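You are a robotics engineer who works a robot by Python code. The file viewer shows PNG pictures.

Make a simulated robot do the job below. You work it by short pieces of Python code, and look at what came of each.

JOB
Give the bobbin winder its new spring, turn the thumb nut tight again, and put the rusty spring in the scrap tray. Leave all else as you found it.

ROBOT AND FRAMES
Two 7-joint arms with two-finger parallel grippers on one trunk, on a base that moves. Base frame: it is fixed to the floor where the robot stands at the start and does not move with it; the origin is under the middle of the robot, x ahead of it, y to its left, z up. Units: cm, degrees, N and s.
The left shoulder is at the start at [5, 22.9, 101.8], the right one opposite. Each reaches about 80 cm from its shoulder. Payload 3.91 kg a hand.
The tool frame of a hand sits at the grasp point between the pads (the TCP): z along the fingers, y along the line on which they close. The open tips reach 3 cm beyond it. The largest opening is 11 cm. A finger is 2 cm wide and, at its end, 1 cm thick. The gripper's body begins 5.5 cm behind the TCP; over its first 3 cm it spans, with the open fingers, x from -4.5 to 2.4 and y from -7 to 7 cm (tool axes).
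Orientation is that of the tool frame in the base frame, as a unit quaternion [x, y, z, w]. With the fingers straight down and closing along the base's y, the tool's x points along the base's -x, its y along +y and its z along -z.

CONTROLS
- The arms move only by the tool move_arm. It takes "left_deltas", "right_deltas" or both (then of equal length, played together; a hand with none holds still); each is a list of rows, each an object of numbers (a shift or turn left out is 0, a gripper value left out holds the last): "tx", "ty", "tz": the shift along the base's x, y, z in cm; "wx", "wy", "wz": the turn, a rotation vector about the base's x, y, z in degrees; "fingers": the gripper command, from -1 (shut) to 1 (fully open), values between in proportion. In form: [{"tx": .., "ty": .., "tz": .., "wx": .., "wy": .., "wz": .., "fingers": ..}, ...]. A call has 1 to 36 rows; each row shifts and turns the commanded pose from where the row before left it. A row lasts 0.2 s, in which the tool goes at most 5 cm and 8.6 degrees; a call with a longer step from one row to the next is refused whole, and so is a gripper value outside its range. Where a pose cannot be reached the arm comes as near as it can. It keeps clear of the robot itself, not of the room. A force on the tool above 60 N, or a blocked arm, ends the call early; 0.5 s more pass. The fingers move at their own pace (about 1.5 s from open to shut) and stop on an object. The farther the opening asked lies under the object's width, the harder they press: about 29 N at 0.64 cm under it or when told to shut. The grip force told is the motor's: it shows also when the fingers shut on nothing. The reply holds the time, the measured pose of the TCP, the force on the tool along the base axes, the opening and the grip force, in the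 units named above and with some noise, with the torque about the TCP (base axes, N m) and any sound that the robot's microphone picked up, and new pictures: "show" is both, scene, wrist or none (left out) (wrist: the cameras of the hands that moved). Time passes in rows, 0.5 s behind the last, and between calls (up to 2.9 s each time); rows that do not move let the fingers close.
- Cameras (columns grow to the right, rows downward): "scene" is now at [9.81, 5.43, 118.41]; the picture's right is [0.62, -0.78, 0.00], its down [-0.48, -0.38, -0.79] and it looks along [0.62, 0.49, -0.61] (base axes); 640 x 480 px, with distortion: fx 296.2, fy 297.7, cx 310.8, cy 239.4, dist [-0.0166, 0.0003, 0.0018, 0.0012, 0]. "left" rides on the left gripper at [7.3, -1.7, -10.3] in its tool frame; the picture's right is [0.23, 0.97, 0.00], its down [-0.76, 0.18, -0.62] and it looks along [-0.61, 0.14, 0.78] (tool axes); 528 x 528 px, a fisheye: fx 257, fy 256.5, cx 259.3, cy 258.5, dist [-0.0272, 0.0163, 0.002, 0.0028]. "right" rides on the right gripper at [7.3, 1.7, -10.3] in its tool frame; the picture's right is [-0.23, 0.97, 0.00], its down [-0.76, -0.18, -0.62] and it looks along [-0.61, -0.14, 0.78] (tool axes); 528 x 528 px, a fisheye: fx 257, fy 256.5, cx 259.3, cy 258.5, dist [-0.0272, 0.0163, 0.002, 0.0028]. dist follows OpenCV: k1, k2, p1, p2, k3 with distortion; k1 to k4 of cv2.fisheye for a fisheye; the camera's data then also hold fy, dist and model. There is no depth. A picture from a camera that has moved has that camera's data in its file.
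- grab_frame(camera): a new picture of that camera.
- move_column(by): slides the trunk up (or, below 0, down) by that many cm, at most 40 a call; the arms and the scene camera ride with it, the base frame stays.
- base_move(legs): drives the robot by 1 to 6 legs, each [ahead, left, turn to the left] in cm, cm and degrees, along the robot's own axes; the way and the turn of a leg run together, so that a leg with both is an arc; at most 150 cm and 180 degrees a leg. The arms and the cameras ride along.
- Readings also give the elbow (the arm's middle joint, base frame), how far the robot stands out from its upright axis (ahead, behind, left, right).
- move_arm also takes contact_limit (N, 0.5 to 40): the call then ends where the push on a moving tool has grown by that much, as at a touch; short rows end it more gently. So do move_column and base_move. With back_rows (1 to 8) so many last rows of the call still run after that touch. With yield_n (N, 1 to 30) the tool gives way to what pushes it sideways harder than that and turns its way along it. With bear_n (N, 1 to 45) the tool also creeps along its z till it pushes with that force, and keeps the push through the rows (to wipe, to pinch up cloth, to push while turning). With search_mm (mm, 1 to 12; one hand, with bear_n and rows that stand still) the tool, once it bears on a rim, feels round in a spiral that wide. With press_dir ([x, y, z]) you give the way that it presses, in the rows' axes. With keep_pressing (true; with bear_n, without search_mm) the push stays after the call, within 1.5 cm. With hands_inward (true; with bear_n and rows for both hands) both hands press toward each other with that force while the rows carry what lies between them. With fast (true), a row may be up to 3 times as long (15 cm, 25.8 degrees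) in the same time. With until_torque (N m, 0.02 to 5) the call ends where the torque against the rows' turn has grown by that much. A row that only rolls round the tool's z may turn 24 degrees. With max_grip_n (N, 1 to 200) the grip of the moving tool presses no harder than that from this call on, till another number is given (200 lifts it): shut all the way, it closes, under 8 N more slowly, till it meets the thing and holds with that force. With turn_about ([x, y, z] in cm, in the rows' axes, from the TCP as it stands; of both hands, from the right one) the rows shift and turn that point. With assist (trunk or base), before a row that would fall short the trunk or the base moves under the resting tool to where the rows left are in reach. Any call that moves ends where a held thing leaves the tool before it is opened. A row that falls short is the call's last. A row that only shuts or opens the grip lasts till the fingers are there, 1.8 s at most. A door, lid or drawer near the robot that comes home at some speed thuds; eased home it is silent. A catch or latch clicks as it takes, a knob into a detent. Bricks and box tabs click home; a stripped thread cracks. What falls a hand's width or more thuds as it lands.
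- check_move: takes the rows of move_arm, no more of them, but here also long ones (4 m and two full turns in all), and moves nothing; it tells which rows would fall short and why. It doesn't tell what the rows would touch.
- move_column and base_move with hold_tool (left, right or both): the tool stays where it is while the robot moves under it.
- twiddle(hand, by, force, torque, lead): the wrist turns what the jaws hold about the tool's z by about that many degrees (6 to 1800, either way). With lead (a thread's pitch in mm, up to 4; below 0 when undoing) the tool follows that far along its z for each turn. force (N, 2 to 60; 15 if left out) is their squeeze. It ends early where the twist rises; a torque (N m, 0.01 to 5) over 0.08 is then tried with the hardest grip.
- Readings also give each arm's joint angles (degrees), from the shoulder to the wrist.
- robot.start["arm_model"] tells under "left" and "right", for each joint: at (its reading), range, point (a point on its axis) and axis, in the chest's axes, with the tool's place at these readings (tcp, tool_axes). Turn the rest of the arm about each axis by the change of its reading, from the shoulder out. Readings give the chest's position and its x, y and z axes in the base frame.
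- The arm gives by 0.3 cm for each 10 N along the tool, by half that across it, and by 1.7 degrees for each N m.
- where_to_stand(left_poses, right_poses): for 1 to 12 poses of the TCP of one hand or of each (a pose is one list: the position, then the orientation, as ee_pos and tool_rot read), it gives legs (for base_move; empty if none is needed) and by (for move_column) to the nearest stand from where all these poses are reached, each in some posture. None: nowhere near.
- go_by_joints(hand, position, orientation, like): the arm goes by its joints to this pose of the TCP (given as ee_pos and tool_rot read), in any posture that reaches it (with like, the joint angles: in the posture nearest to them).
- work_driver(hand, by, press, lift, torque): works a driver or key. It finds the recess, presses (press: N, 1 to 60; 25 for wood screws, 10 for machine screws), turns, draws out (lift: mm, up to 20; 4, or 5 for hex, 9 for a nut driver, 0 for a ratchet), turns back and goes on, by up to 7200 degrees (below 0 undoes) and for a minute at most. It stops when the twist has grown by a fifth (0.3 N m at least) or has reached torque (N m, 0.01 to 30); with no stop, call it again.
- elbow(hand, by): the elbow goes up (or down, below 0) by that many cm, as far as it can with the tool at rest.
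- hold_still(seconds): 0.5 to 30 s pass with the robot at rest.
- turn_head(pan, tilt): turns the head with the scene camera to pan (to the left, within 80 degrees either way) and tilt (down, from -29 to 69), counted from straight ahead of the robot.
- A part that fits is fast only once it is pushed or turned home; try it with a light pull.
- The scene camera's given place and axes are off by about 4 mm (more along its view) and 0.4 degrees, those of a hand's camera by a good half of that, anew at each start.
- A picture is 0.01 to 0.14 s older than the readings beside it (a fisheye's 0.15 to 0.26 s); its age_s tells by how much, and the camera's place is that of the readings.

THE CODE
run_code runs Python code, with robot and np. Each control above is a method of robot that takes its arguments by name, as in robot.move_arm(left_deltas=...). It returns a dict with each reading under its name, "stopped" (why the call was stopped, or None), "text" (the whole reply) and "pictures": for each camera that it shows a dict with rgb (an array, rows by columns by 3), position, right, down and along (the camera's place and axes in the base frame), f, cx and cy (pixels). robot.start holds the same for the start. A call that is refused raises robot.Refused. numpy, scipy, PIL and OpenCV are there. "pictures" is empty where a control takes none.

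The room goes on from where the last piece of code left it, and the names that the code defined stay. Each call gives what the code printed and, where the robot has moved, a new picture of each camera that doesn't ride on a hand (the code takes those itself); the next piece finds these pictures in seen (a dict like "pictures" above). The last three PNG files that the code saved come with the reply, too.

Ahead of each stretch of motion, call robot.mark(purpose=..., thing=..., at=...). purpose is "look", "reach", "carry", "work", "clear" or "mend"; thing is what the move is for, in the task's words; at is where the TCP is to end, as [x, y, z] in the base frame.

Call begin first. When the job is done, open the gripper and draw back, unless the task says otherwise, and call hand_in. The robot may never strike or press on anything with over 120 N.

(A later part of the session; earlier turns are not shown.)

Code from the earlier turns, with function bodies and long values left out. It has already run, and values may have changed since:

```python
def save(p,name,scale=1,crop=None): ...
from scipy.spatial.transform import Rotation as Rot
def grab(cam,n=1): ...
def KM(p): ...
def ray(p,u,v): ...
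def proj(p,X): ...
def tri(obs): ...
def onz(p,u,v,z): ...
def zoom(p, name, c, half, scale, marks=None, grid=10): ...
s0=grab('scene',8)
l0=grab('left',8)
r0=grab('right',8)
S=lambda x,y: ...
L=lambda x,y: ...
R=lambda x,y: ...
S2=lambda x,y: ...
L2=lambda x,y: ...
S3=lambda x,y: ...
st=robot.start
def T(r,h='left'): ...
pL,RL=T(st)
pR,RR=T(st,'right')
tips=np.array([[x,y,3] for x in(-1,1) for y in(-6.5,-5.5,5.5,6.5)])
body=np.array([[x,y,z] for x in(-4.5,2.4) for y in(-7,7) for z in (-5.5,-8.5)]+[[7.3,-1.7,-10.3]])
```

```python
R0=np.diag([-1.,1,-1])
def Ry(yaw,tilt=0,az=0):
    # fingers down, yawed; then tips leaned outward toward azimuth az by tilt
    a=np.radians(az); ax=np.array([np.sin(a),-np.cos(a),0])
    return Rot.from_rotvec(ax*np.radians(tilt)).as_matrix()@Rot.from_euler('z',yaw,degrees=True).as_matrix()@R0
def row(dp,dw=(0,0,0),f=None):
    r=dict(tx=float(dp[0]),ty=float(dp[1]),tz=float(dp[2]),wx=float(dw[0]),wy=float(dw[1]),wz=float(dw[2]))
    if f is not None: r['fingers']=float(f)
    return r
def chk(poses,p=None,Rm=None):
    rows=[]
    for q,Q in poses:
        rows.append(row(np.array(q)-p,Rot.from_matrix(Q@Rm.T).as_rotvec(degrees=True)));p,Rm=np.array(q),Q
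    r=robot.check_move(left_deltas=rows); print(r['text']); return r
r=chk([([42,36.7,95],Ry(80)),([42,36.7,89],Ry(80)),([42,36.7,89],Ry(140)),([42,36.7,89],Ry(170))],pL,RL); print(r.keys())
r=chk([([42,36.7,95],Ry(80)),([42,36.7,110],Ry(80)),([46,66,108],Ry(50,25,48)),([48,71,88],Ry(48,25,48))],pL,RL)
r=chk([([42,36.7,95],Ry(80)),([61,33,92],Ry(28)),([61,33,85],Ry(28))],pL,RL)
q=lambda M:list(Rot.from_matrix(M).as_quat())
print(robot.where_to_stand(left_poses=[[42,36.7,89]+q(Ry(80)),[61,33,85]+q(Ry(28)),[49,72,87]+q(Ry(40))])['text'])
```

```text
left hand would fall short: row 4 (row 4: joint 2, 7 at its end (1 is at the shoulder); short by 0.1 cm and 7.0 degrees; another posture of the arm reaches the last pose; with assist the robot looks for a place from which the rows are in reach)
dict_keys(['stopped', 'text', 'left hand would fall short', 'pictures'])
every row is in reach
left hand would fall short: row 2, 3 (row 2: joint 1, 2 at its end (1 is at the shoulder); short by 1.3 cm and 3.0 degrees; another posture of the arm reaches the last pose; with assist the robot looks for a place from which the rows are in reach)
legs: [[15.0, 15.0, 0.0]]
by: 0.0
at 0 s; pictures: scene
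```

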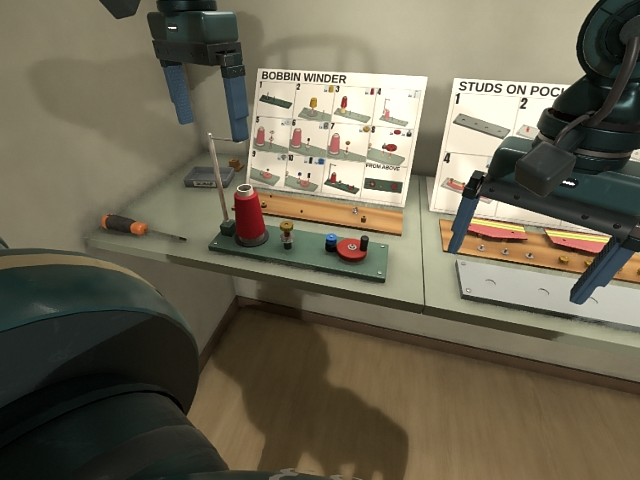

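```python
from scipy.optimize import least_squares
AM=st['arm_model']['left']
def fk(j,chest=np.array([-0.1,0.03,101.77]),CR=np.eye(3)):
    Rm=np.eye(3);t=np.zeros(3);pts=[]
    for i in range(7):
        p=np.array(AM['point'][i]);a=np.array(AM['axis'][i])
        pts.append(Rm@p+t)
        Ri=Rot.from_rotvec(a/np.linalg.norm(a)*np.radians(j[i]-AM['at'][i])).as_matrix()
        t=Rm@(p-Ri@p)+t;Rm=Rm@Ri
    return chest+CR@(Rm@np.array(AM['tcp'])+t),CR@Rm@np.array(AM['tool_axes']).T,chest+np.array(pts)@CR.T
rng=np.array(AM['range'])
def ik(p,Q,j0,chest,w=0.01):
    def f(j):
        a,B,_=fk(j,chest); return np.r_[a-p,Rot.from_matrix(B@Q.T).as_rotvec(degrees=True)*.3,(j-j0)*w]
    s=least_squares(f,np.clip(j0,rng[:,0]+3.1,rng[:,1]-3.1),bounds=(rng[:,0]+3,rng[:,1]-3)); return s.x,np.linalg.norm(s.fun[:6])
def segd(a,b,x):
    t=np.clip((x-a)@(b-a)/((b-a)@(b-a)),0,1);return np.linalg.norm(a+t*(b-a)-x)
mast=np.array([37.6,48.65,102.8]);ring=np.array([40,44.4,101.7])
for dx,dy,dz in [(0,0,0),(6,0,0),(9,0,0),(12,0,0),(9,-3,0),(9,0,6),(12,0,6)]:
    ch=np.array([-0.1+dx,0.03+dy,101.77+dz]); print('base',dx,dy,dz)
    j,e=ik(np.array([42,36.7,89]),Ry(80),np.array(AM['at']),ch)
    for nm,p,Q in [('nut',[42,36.7,89],Ry(80)),('spring',[61,33,85],Ry(28)),('tray',[49,71,88],Ry(48,20,48))]:
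        jj,e=ik(np.array(p),Q,j,ch); P=fk(jj,ch)[2]
        print('  ',nm,jj.round(0),round(e,2),'elbow',P[3].round(0),'mast',round(segd(P[3],P[5],mast),1),'ring',round(segd(P[3],P[5],ring),1))
# wall / bench corner
print(onz(s0,87,238,81.3),onz(s0,205,152,81.3),onz(s0,425,305,81.3),onz(l0,459,123,81.3))
```

```text
base 0 0 0
   nut [-25. 136.   8. 106. 129. -61.  99.] 0.0 elbow [ 16.  44. 122.] mast 13.0 ring 10.1
   spring [-63. 144.  42.  66. 123. -66.  44.] 2.81 elbow [ 29.  40. 112.] mast 12.6 ring 10.0
   tray [-56. 123.  18.  40. 129. -60.  17.] 0.14 elbow [ 20.  49. 110.] mast 11.3 ring 16.2
base 6 0 0
   nut [-11. 128.   2. 119. 120. -64. 106.] 0.0 elbow [ 17.  47. 120.] mast 12.5 ring 10.0
   spring [-58. 144.  35.  74. 127. -68.  46.] 0.07 elbow [ 34.  40. 114.] mast 13.6 ring 11.5
   tray [-31. 113.   5.  60. 113. -59.  25.] 0.09 elbow [ 19.  51. 111.] mast 12.9 ring 17.9
base 9 0 0
   nut [ -3. 126.  -4. 125. 118. -65. 108.] 0.0 elbow [ 17.  48. 120.] mast 12.3 ring 9.9
   spring [-51. 143.  28.  84. 128. -63.  48.] 0.06 elbow [ 35.  41. 116.] mast 14.7 ring 12.7
   tray [-15. 109.  -5.  67. 106. -61.  27.] 0.07 elbow [ 18.  52. 111.] mast 13.3 ring 18.2
base 12 0 0
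   nut [  5. 130. -13. 130. 120. -62. 106.] 0.0 elbow [ 17.  47. 121.] mast 12.6 ring 10.0
   spring [-45. 142.  22.  92. 129. -59.  50.] 0.06 elbow [ 36.  41. 118.] mast 15.7 ring 13.8
   tray [  1. 110. -22.  73. 107. -59.  27.] 0.06 elbow [ 19.  52. 112.] mast 13.4 ring 18.3
base 9 -3 0
   nut [  1. 124. -10. 121. 117. -67. 103.] 0.0 elbow [ 15.  46. 119.] mast 12.6 ring 10.0
   spring [-50. 141.  25.  81. 130. -63.  43.] 0.06 elbow [ 34.  39. 116.] mast 15.7 ring 13.3
   tray [-25. 110.   1.  57. 112. -60.  19.] 0.11 elbow [ 20.  49. 110.] mast 11.6 ring 16.5
base 9 0 6
   nut [-12. 109.   2. 126. 100. -71. 117.] 0.0 elbow [ 18.  52. 118.] mast 11.2 ring 9.5
   spring [-62. 139.  36.  83. 118. -61.  53.] 0.07 elbow [ 36.  42. 118.] mast 15.0 ring 13.3
   tray [ 19.  83. -12.  68.  72. -75.  28.] 0.16 elbow [ 17.  54. 104.] mast 13.2 ring 18.2
base 12 0 6
   nut [  1. 114. -13. 132. 101. -66. 116.] 0.0 elbow [ 19.  51. 120.] mast 11.7 ring 9.8
   spring [-55. 138.  28.  92. 120. -56.  55.] 0.07 elbow [ 37.  43. 120.] mast 16.6 ring 14.8
   tray [  2. 102. -23.  73.  98. -56.  31.] 0.07 elbow [ 19.  53. 114.] mast 14.2 ring 19.0
[19.09 72.73 81.3 ] [63.54 93.43 81.3 ] [45.68 10.47 81.3 ] [19.06 72.6  81.3 ]
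at 0 s; pictures: none, as the robot has not moved
```

```python
robot.mark(purpose='reach',thing='thumb nut',at=[42.3,36.7,89.6])
r=robot.base_move(legs=[[9.5,0,0]]); print(r['text']); last=r
s1=grab('scene',8); l1=grab('left',8); r1=grab('right',8); rd1=r
save(l1,'l.png',2); save(r1,'r.png',2)
```

```text
t: 1.4
left_ee_pos: [43.09, 41.51, 108.28]
left_tool_rot: [-0.002, 1.0, 0.0, 0.0]
left_contact_force: [0.0, 0.0, 0.0]
left_torque: [-0.01, -0.01, 0.01]
left_gripper_width: 10.99
left_finger_force: 0.0
left_joint angles: [3.3, 120.9, 20.0, 99.1, 125.5, -105.0, 18.8]
left_elbow: [15.46, 49.05, 118.25]
right_ee_pos: [50.98, 2.48, 98.93]
right_tool_rot: [0.001, 1.0, 0.0, 0.0]
right_contact_force: [-1.0, 1.5, 0.2]
right_torque: [0.04, -0.01, -0.03]
right_gripper_width: 11.02
right_finger_force: 0.1
right_joint angles: [97.4, 6.7, -69.1, 85.9, -83.7, 112.1, -98.2]
right_elbow: [45.25, -24.34, 106.18]
trunk travel left (down, up): [-23.8, 26.5]
robot x, y, heading: [9.23, -0.2, -0.0]
stands out: [46.1, 29.5, 56.1, 31.0]
chest position: [9.46, 0.04, 101.8]
chest axes: [[1.0, 0.0, -0.0003], [0.0, 1.0, 0.0], [0.0003, 0.0, 1.0]]
head pan, tilt: [38.3, 37.5]
at 1 s; pictures: scene, l.png, r.png
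```

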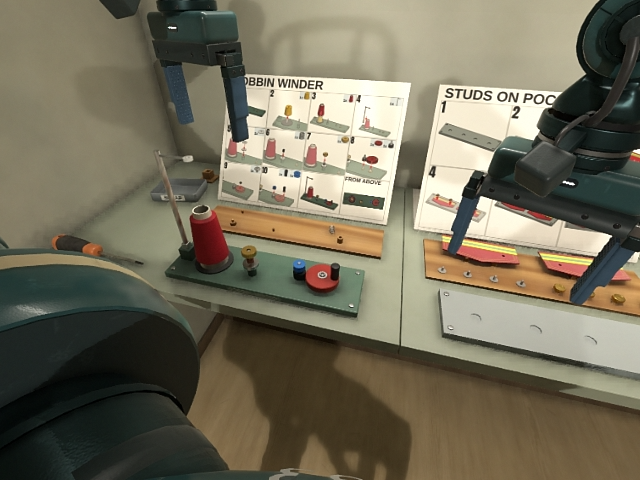

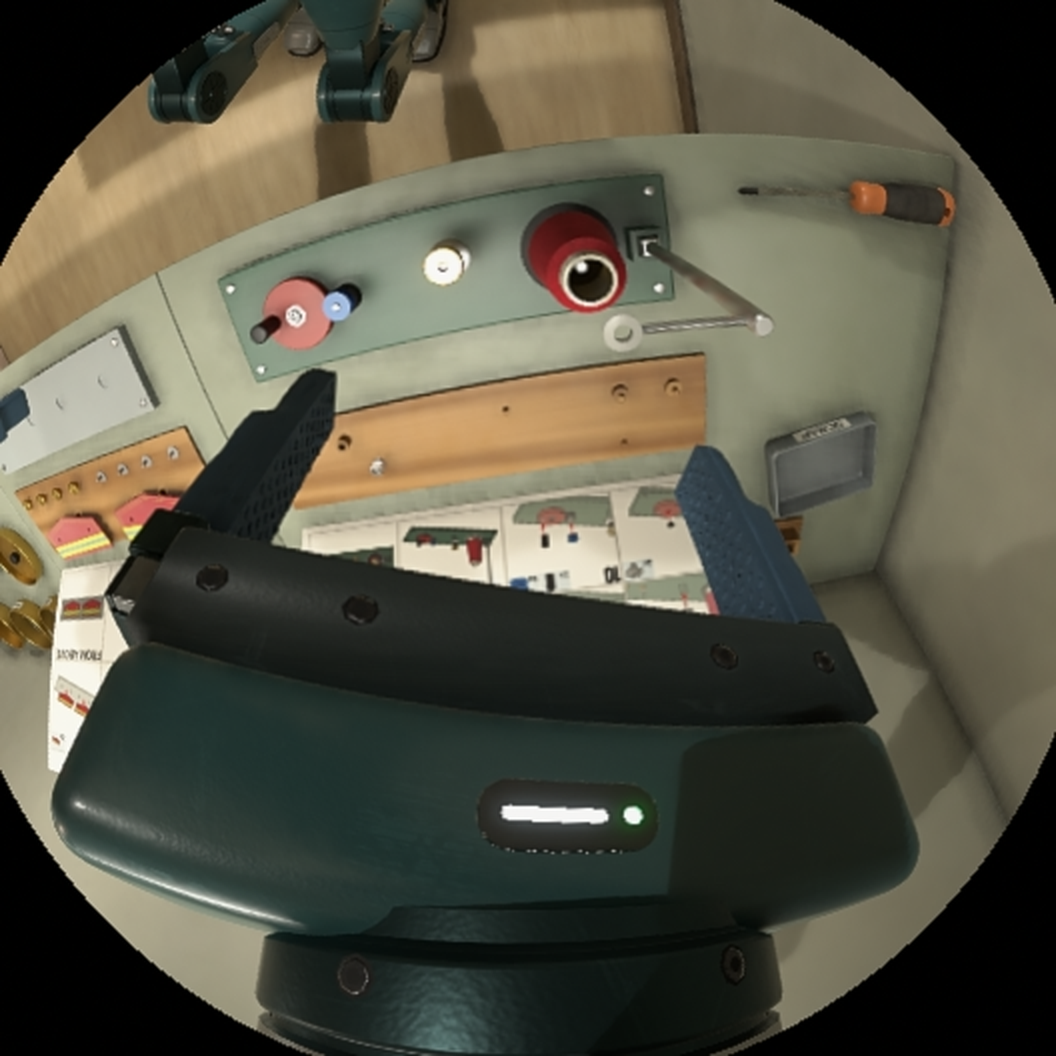

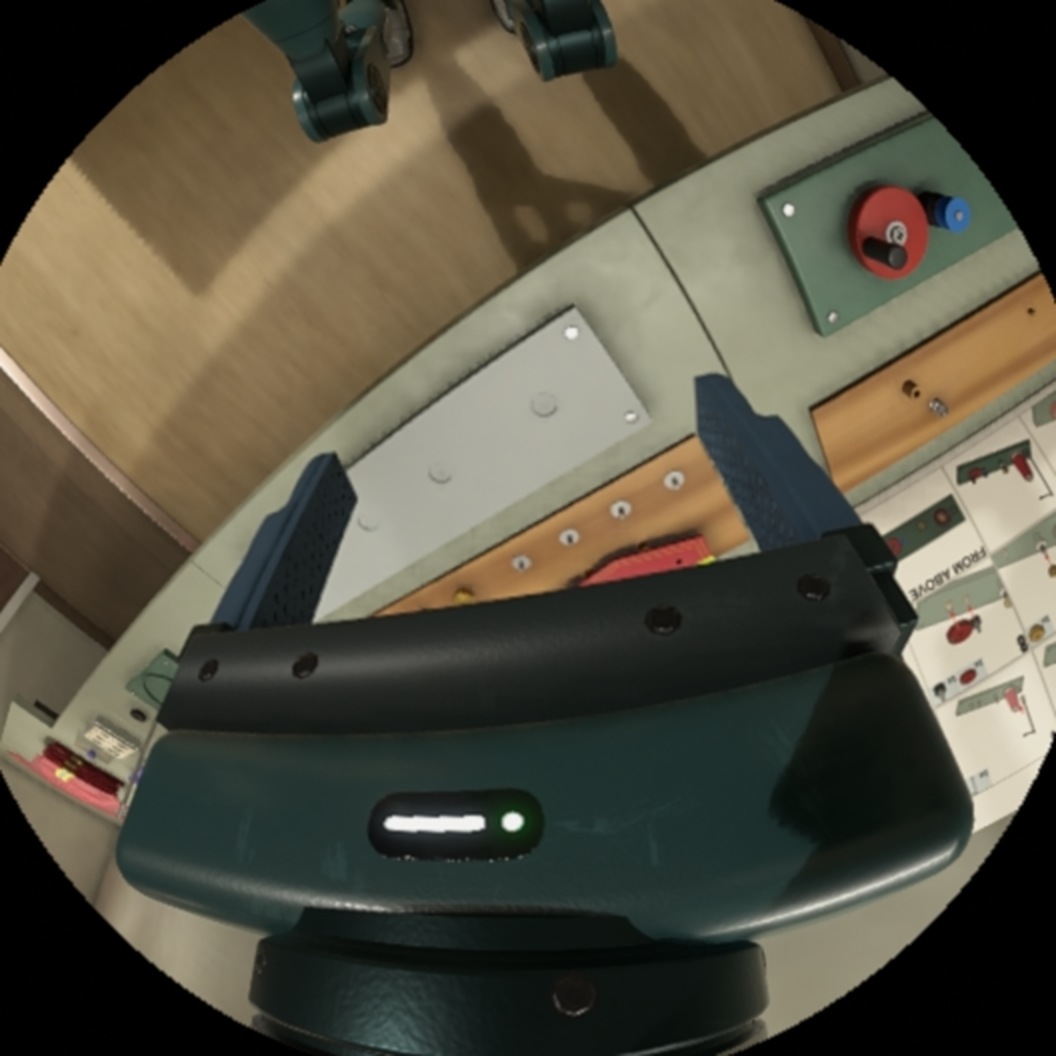

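```python
zoom(l1,'l.png',(185,175),(80,70),7)
zoom(l1,'l2.png',(350,175),(95,90),6)
zoom(s1,'s.png',(258,235),(112,90),6)
```

```text
l.png origin 105 105 scale 7
l2.png origin 255 85 scale 6
s.png origin 146 145 scale 6
at 1 s; pictures: l.png, l2.png, s.png
```

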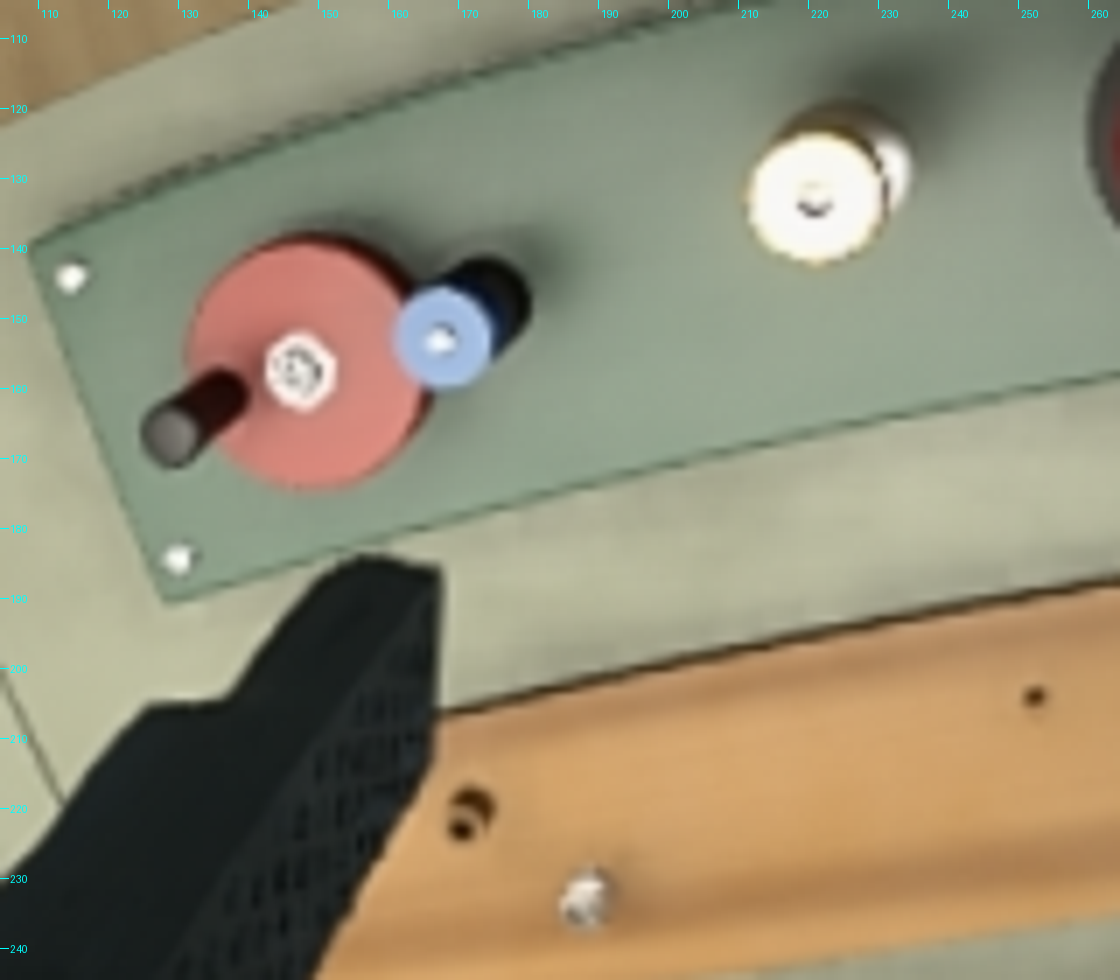

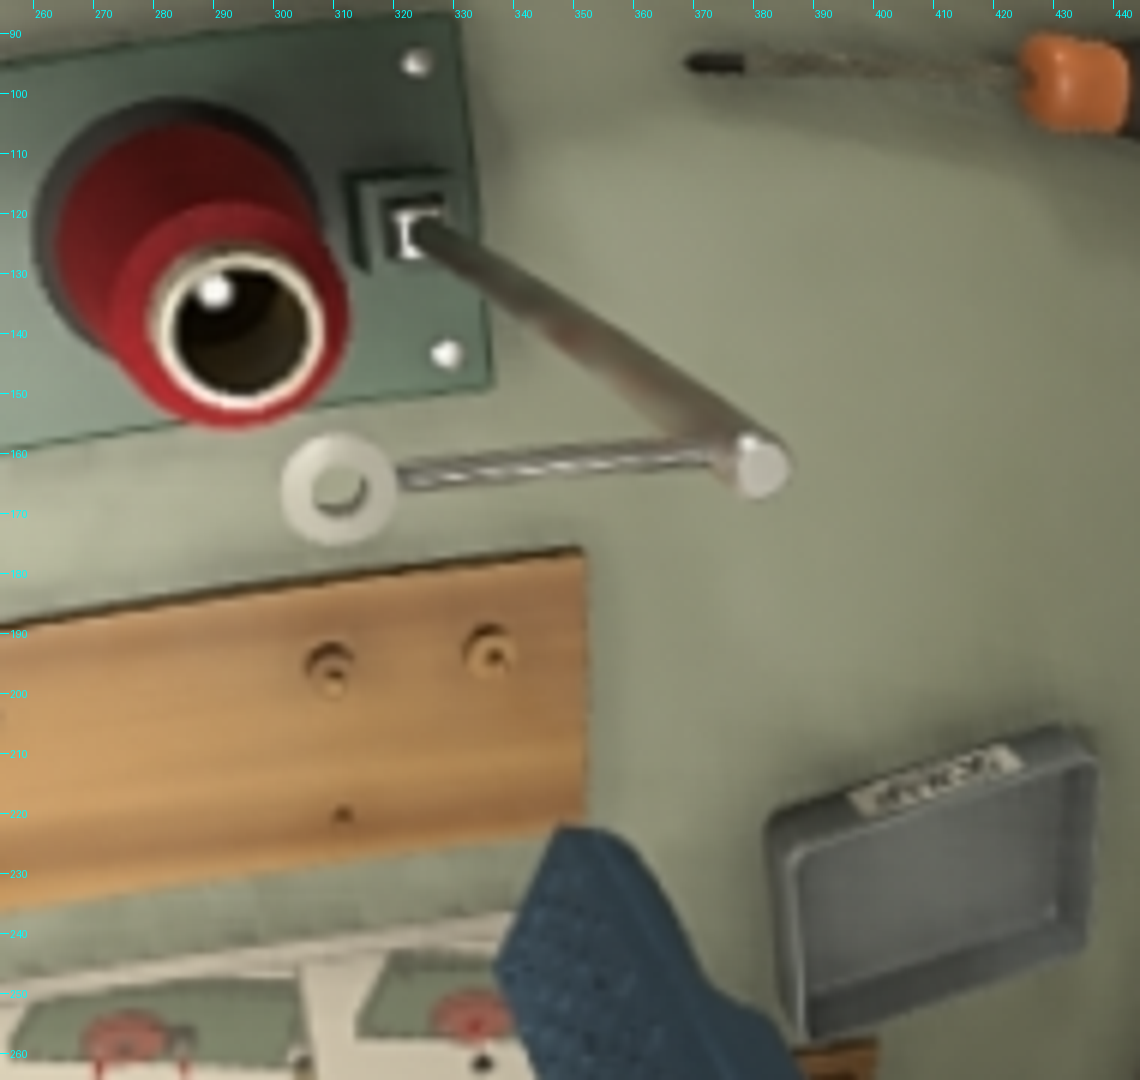

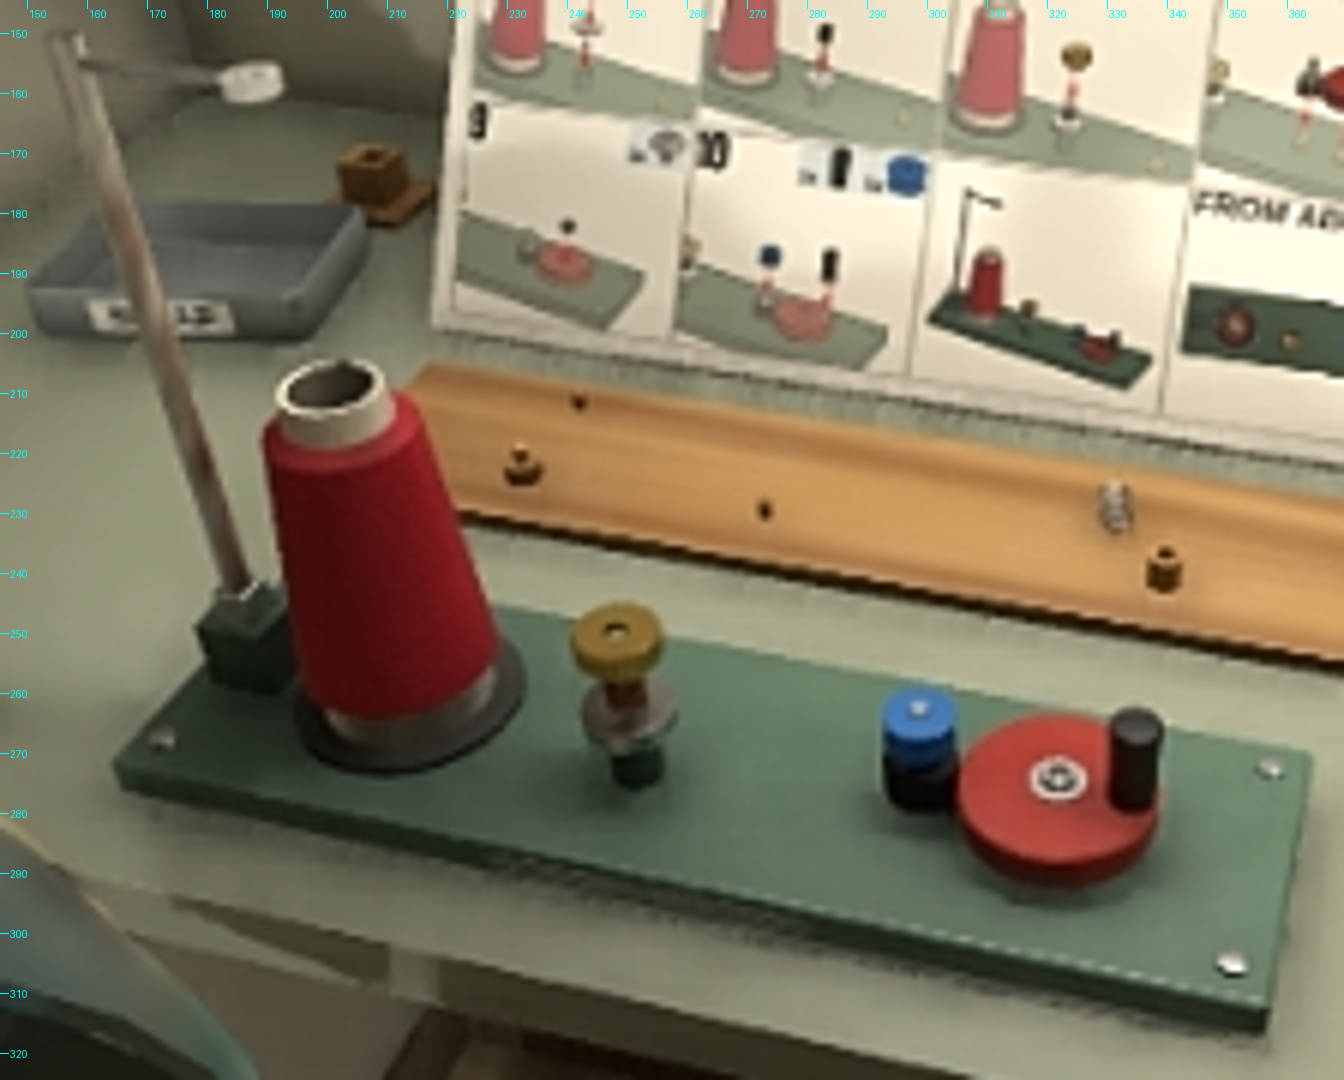

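```python
for p,rd in ((l0,st),(l1,rd1)):
    a,B=T(rd); print(p['position'],a,B.T@(p['position']-a),(B.T@np.array([p['right'],p['down'],p['along']]).T).T.round(4).tolist())
print(s0['position'],s1['position'],r0['position'],r1['position'])
PICS={'s0':s0,'l0':l0,'r0':r0,'s1':s1,'l1':l1,'r1':r1}
OBS=[]
def add(pic,o,sc,sig=0.4,**kw):
    for k,(x,y) in kw.items(): OBS.append((pic,k,o[0]+x/sc-.5,o[1]+y/sc-.5,sig))
add('s0',(260,185),9,nut=(239,355),spr=(856,230),pegA=(935,287),pinB=(375,237),blue=(644,460),red=(830,556),pinD=(98,101),pegC=(31,165),crank=(944,474))
add('s0',(165,130),8,cone=(637,464),mast=(357,33),FL=(403,907),drv=(172,878))
add('l0',(150,170),9,nut=(543,261),spr=(326,918),pegA=(180,848),pinB=(829,720))
add('l0',(255,125),6,cone=(105,550),mast=(484,823),FL=(306,170),drv=(572,147),pegC=(233,714),ring=(131,850))
add('r0',(408,130),8,nut=(916,180),spr=(396,970),pegA=(316,947),pinB=(766,612),blue=(518,400),red=(288,460),crank=(277,590),BR=(32,729))
add('l1',(105,105),7,nut=(815,197),spr=(587,899),pegA=(462,828),pinB=(1035,697),blue=(440,340),red=(300,371),crank=(172,437),BR=(178,559),FR=(71,276))
add('l1',(255,85),6,cone=(242,331),mast=(761,468),FL=(417,62),BL=(446,353),drv=(685,63),pegC=(334,675),ring=(339,489),pinD=(343,815))
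add('s1',(146,145),6,nut=(616,631),spr=(1115,507),pegA=(1166,554),pinB=(765,510),blue=(919,708),red=(1058,779),pinD=(579,402),pegC=(520,455),crank=(1136,726),BR=(1270,767),FR=(1232,964),FL=(162,738),cone=(330,385),mast=(66,38),ring=(251,74))
add('r1',(0,0),2,sig=.6,spr=(937,407),pinB=(1031,311),blue=(959,216),red=(896,233),FR=(789,210),BR=(832,317))
TIP=[((1,-5.5,3),167.5,185.4),((-1,-5.5,3),166.6,213.3),((1,5.5,3),347.6,221.8),((-1,5.5,3),336.7,245.2)]
TOOL={'l0':T(st),'l1':T(rd1)}
def corr(p,d,e=None):
    C=np.array([p['right'],p['down'],p['along']]).T
    q=dict(p); q['position']=p['position']+C@d[:3]; C2=C@Rot.from_rotvec(np.radians(d[3:6])).as_matrix()
    if e is not None:
        q['position']=q['position']+e[:3]; C2=Rot.from_rotvec(np.radians(e[3:])).as_matrix()@C2
    q['right'],q['down'],q['along']=C2.T; return q
def BA(usetip=True,ps=0.04,rs=0.04):
    names=sorted({o[1] for o in OBS}); names=[n for n in names if sum(o[1]==n for o in OBS)>1]
    pics=sorted({o[0] for o in OBS})
    X0=[tri([(PICS[o[0]],o[2],o[3]) for o in OBS if o[1]==n])[0] for n in names]
    def un(x): return dict(zip('slr',x[:18].reshape(3,6))),dict(zip(pics,x[18:18+6*len(pics)].reshape(-1,6))),dict(zip(names,x[18+6*len(pics):].reshape(-1,3)))
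    def f(x,v=False):
        D,E,X=un(x);res=[]
        for pc in pics:
            ob=[o for o in OBS if o[0]==pc and o[1] in X]
            e=proj(corr(PICS[pc],D[pc[0]],E[pc]),[X[o[1]] for o in ob])-[o[2:4] for o in ob]
            if v: print(pc,'rms',np.sqrt((e**2).mean()).round(2),E[pc],[(o[1],ee.round(1).tolist()) for o,ee in zip(ob,e) if np.abs(ee).max()>.7])
            res+=list((e/np.array([o[4] for o in ob])[:,None]).ravel()); res+=list(E[pc][:3]/ps)+list(E[pc][3:]/rs)
        if usetip:
            for pc,(a,B) in TOOL.items():
                e=proj(corr(PICS[pc],D['l']),[a+B@t[0] for t in TIP])-[t[1:] for t in TIP]
                if v: print('tip',pc,e.ravel())
                res+=list(e.ravel()/1.5)
        res+=list(D['s']/[.3,.3,.5,.3,.3,.3])+list(D['l']/[.17,.17,.3,.2,.2,.2])+list(D['r']/[.17,.17,.3,.2,.2,.2])
        return np.array(res)
    s=least_squares(f,np.r_[np.zeros(18+6*len(pics)),np.ravel(X0)]); f(s.x,True)
    D,E,X=un(s.x); print(D)
    for n in names: print(n,X[n])
    return D,E,X
D,E,X=BA()
```

```text
[ 26.43  39.68 118.54] [ 33.61  41.6  108.28] [  7.19  -1.89 -10.26] [[0.2254, 0.9743, 0.0001], [-0.7615, 0.1762, -0.6237], [-0.6077, 0.1405, 0.7816]]
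[ 35.85  39.91 118.44] [ 43.09  41.51 108.28] [  7.25  -1.57 -10.16] [[0.2258, 0.9742, -0.0004], [-0.7623, 0.1765, -0.6228], [-0.6066, 0.1409, 0.7824]]
[  9.81   5.43 118.41] [ 19.28   5.43 118.4 ] [ 34.16   4.23 109.32] [ 43.61   4.2  109.31]
l0 rms 0.17 [-0.03  0.07 -0.02  0.03  0.01  0.02] []
l1 rms 0.19 [ 0.02 -0.07  0.02 -0.03 -0.01 -0.02] []
r0 rms 0.14 [ 0.01 -0.02 -0.02 -0.02  0.   -0.  ] []
r1 rms 0.31 [-0.01  0.03  0.03  0.02 -0.    0.01] [('spr', [0.7, -0.1])]
s0 rms 0.18 [ 0.   -0.   -0.01  0.    0.01 -0.01] []
s1 rms 0.19 [-0.   -0.    0.   -0.01 -0.    0.01] []
tip l0 [ 3.63 -1.32  2.86  0.4   2.52 -1.15  1.54  0.55]
tip l1 [-2.28 -0.2  -2.65  1.5  -1.96 -0.4  -2.86  1.53]
{'s': array([ 0.11,  0.13, -0.15, -0.64,  0.18, -0.11]), 'l': array([ 0.11,  0.08, -0.03, -0.07,  0.08,  0.19]), 'r': array([ 0.16,  0.05,  0.07,  0.05,  0.2 , -0.11])}
BR [54.24 22.1  81.14]
FL [34.36 48.97 81.17]
FR [47.31 19.11 81.14]
blue [46.93 29.55 84.55]
cone [40.31 44.75 92.42]
crank [49.39 23.94 85.38]
drv [31.82 55.74 80.21]
mast [ 38.37  49.58 101.7 ]
nut [42.47 36.75 86.58]
pegA [60.3  29.98 81.73]
pegC [50.55 51.81 81.61]
pinB [54.46 43.22 80.81]
pinD [54.95 53.7  80.92]
red [48.5  25.83 82.85]
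ring [ 40.37  44.76 101.3 ]
spr [62.11 33.26 81.13]
at 1 s; pictures: none, as the robot has not moved
```

```python
from math import comb
CMD={'p':np.array([43.09,41.51,108.3]),'R':Rot.from_euler('z',0.1,degrees=True).as_matrix()@R0}
fw=lambda w:2*w/11-1
def plan(ctrl,Q=None,w=None,vmax=3.5,nmin=2,wspan=(0,1),rspan=(0,1)):
    P=np.array([CMD['p']]+[np.array(c,float) for c in ctrl]);k=len(P)-1
    u=np.linspace(0,1,400);B=sum(comb(k,i)*(u**i*(1-u)**(k-i))[:,None]*P[i] for i in range(k+1))
    s=np.r_[0,np.cumsum(np.linalg.norm(np.diff(B,axis=0),axis=1))];s=s/s[-1] if s[-1]>0 else u
    rv=np.zeros(3) if Q is None else Rot.from_matrix(Q@CMD['R'].T).as_rotvec(degrees=True)
    for n in range(nmin,37):
        v=np.minimum(1,np.minimum((np.arange(n)+.7)/2,(np.arange(n)[::-1]+.6)/2.6));t=np.r_[0,np.cumsum(v)/v.sum()]
        pts=np.stack([np.interp(t,s,B[:,i]) for i in range(3)],1);dp=np.diff(pts,axis=0)
        tr=np.clip((t-rspan[0])/(rspan[1]-rspan[0]),0,1);dw=np.diff(tr)[:,None]*rv
        if np.linalg.norm(dp,axis=1).max()<=vmax and np.linalg.norm(dw,axis=1).max()<=8.5: break
    rows=[row(dp[i],dw[i],None if (w is None or t[i+1]<wspan[0]) else fw(w)) for i in range(n)]
    poses=[(pts[i+1],Rot.from_rotvec(rv*tr[i+1],degrees=True).as_matrix()@CMD['R']) for i in range(n)]
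    return rows,poses
LOG=[]
def yawof(B): return np.degrees(np.arctan2(-B[1,0],-B[0,0]))
def rep(r):
    global last; last=r; LOG.append((dict(CMD),r))
    a,B=T(r); pf,Bf,_=fk(r['left_joint angles'],np.array([9.46,0,r['chest position'][2]]))
    print('t',r['t'],'stop',r['stopped'],'| pos',a,'cmd',CMD['p'],'fk',pf,'yaw %.1f'%yawof(B),'lean',np.degrees(B[:2,2]),'F',r['left_contact_force'],'Tq',r['left_torque'],'w',r['left_gripper_width'],'grip',r['left_finger_force'],'j',r['left_joint angles'],'elbow',r['left_elbow'],'chest',r['chest position'],r['trunk travel left (down, up)'])
    for k in r:
        if k not in st: print('  ',k,':',r[k])
def go(rows,poses,**kw):
    r=robot.move_arm(left_deltas=rows,**kw); CMD['p'],CMD['R']=poses[-1]; rep(r); return r
ring=X['ring'];mast=X['mast'];cone=X['cone']
OBST=np.array([ring+(mast-[0,0,.4]-ring)*t for t in np.linspace(0,1,8)]+[mast-[0,0,z] for z in range(0,18)]+[cone+[(1.4+.15*z)*np.cos(a),(1.4+.15*z)*np.sin(a),-z] for z in (0,1.5,4,7,10) for a in np.arange(0,6.28,.4)])
def clear(poses,w=11):
    out=[]
    for p,Q in poses:
        o=(OBST-p)@Q
        def box(lo,hi): return np.linalg.norm(np.maximum(0,np.maximum(np.array(lo)-o,o-np.array(hi))),axis=1).min()
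        out.append(min(box((-1,-w/2-1.5,-5.5),(1,w/2+1.5,3)),box((-4.5,-6,-11),(2.4,6,-5.5)),box((-4.5,-4.5,-25),(4.5,4.5,-11)),box((3,-4.5,-14.5),(11,1,-8.5))))
    return np.round(out,1)
rows,poses=plan([[42.47,36.75,107],[42.47,36.75,101],[42.47,36.75,92.3]],Ry(80),w=3.6)
print(clear(poses,7),robot.check_move(left_deltas=rows)['text'])
if clear(poses,7).min()>2:
    go(rows,poses)
    l2=grab('left',8); rd2=last; save(l2,'l.png',2)
```

```text
[4.1 3.2 2.4 2.3 2.8 3.4 3.4 1.9 1.9 2.6 2.9 3. ] every row is in reach
at 1 s; pictures: scene
```

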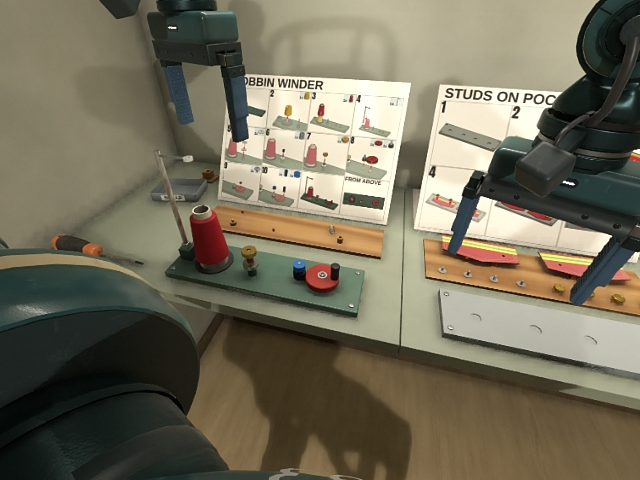

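```python
rows,poses=plan([[42.6,36.0,108],[42.47,36.5,103],[42.47,36.75,92.3]],Ry(80),w=3.6,rspan=(0,.85))
print(len(rows),clear(poses,7),robot.check_move(left_deltas=rows)['text'])
if clear(poses,7).min()>2:
    go(rows,poses)
    l2=grab('left',8); rd2=last; save(l2,'l.png',2)
```

```text
14 [4.2 3.7 3.4 3.  3.  3.6 4.1 4.2 3.1 2.7 3.1 3.1 3.  3. ] every row is in reach
t 4.4 stop None | pos [42.42 36.86 92.37] cmd [42.47 36.75 92.3 ] fk [42.43 36.83 92.34] yaw 80.2 lean [-0.32  0.03] F [-0.2, 0.3, -0.1] Tq [0.0, 0.03, -0.02] w 3.64 grip 0.0 j [1.3, 127.3, -2.7, 122.8, 122.2, -70.4, 105.6] elbow [16.21, 47.4, 120.66] chest [9.49, 0.04, 101.8] [-23.8, 26.5]
   left joints allow a turn about the tool's z of : [290.0, -80.0]
at 4 s; pictures: scene, l.png
```

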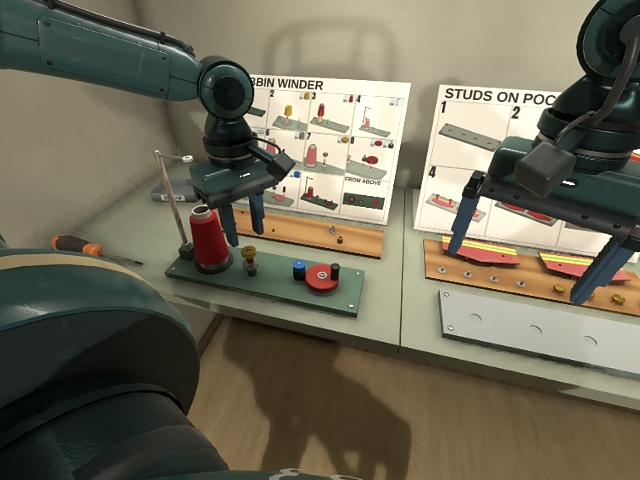

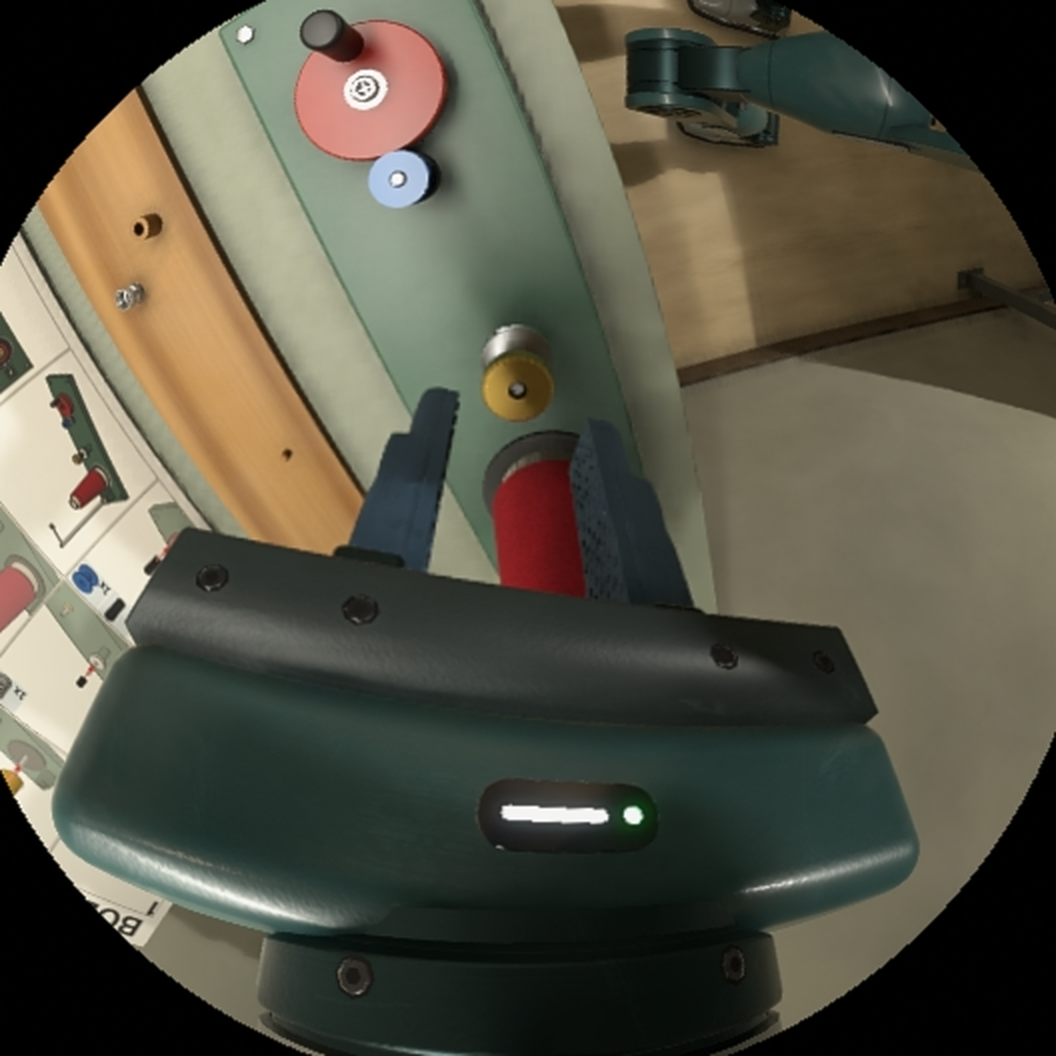

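```python
s2=grab('scene',8)
zoom(l2,'l.png',(258,205),(55,50),10)
zoom(l2,'l2.png',(145,120),(95,120),5)
zoom(s2,'s.png',(245,240),(45,50),10)
```

```text
l.png origin 203 155 scale 10
l2.png origin 50 0 scale 5
s.png origin 200 190 scale 10
at 4 s; pictures: l.png, l2.png, s.png
```

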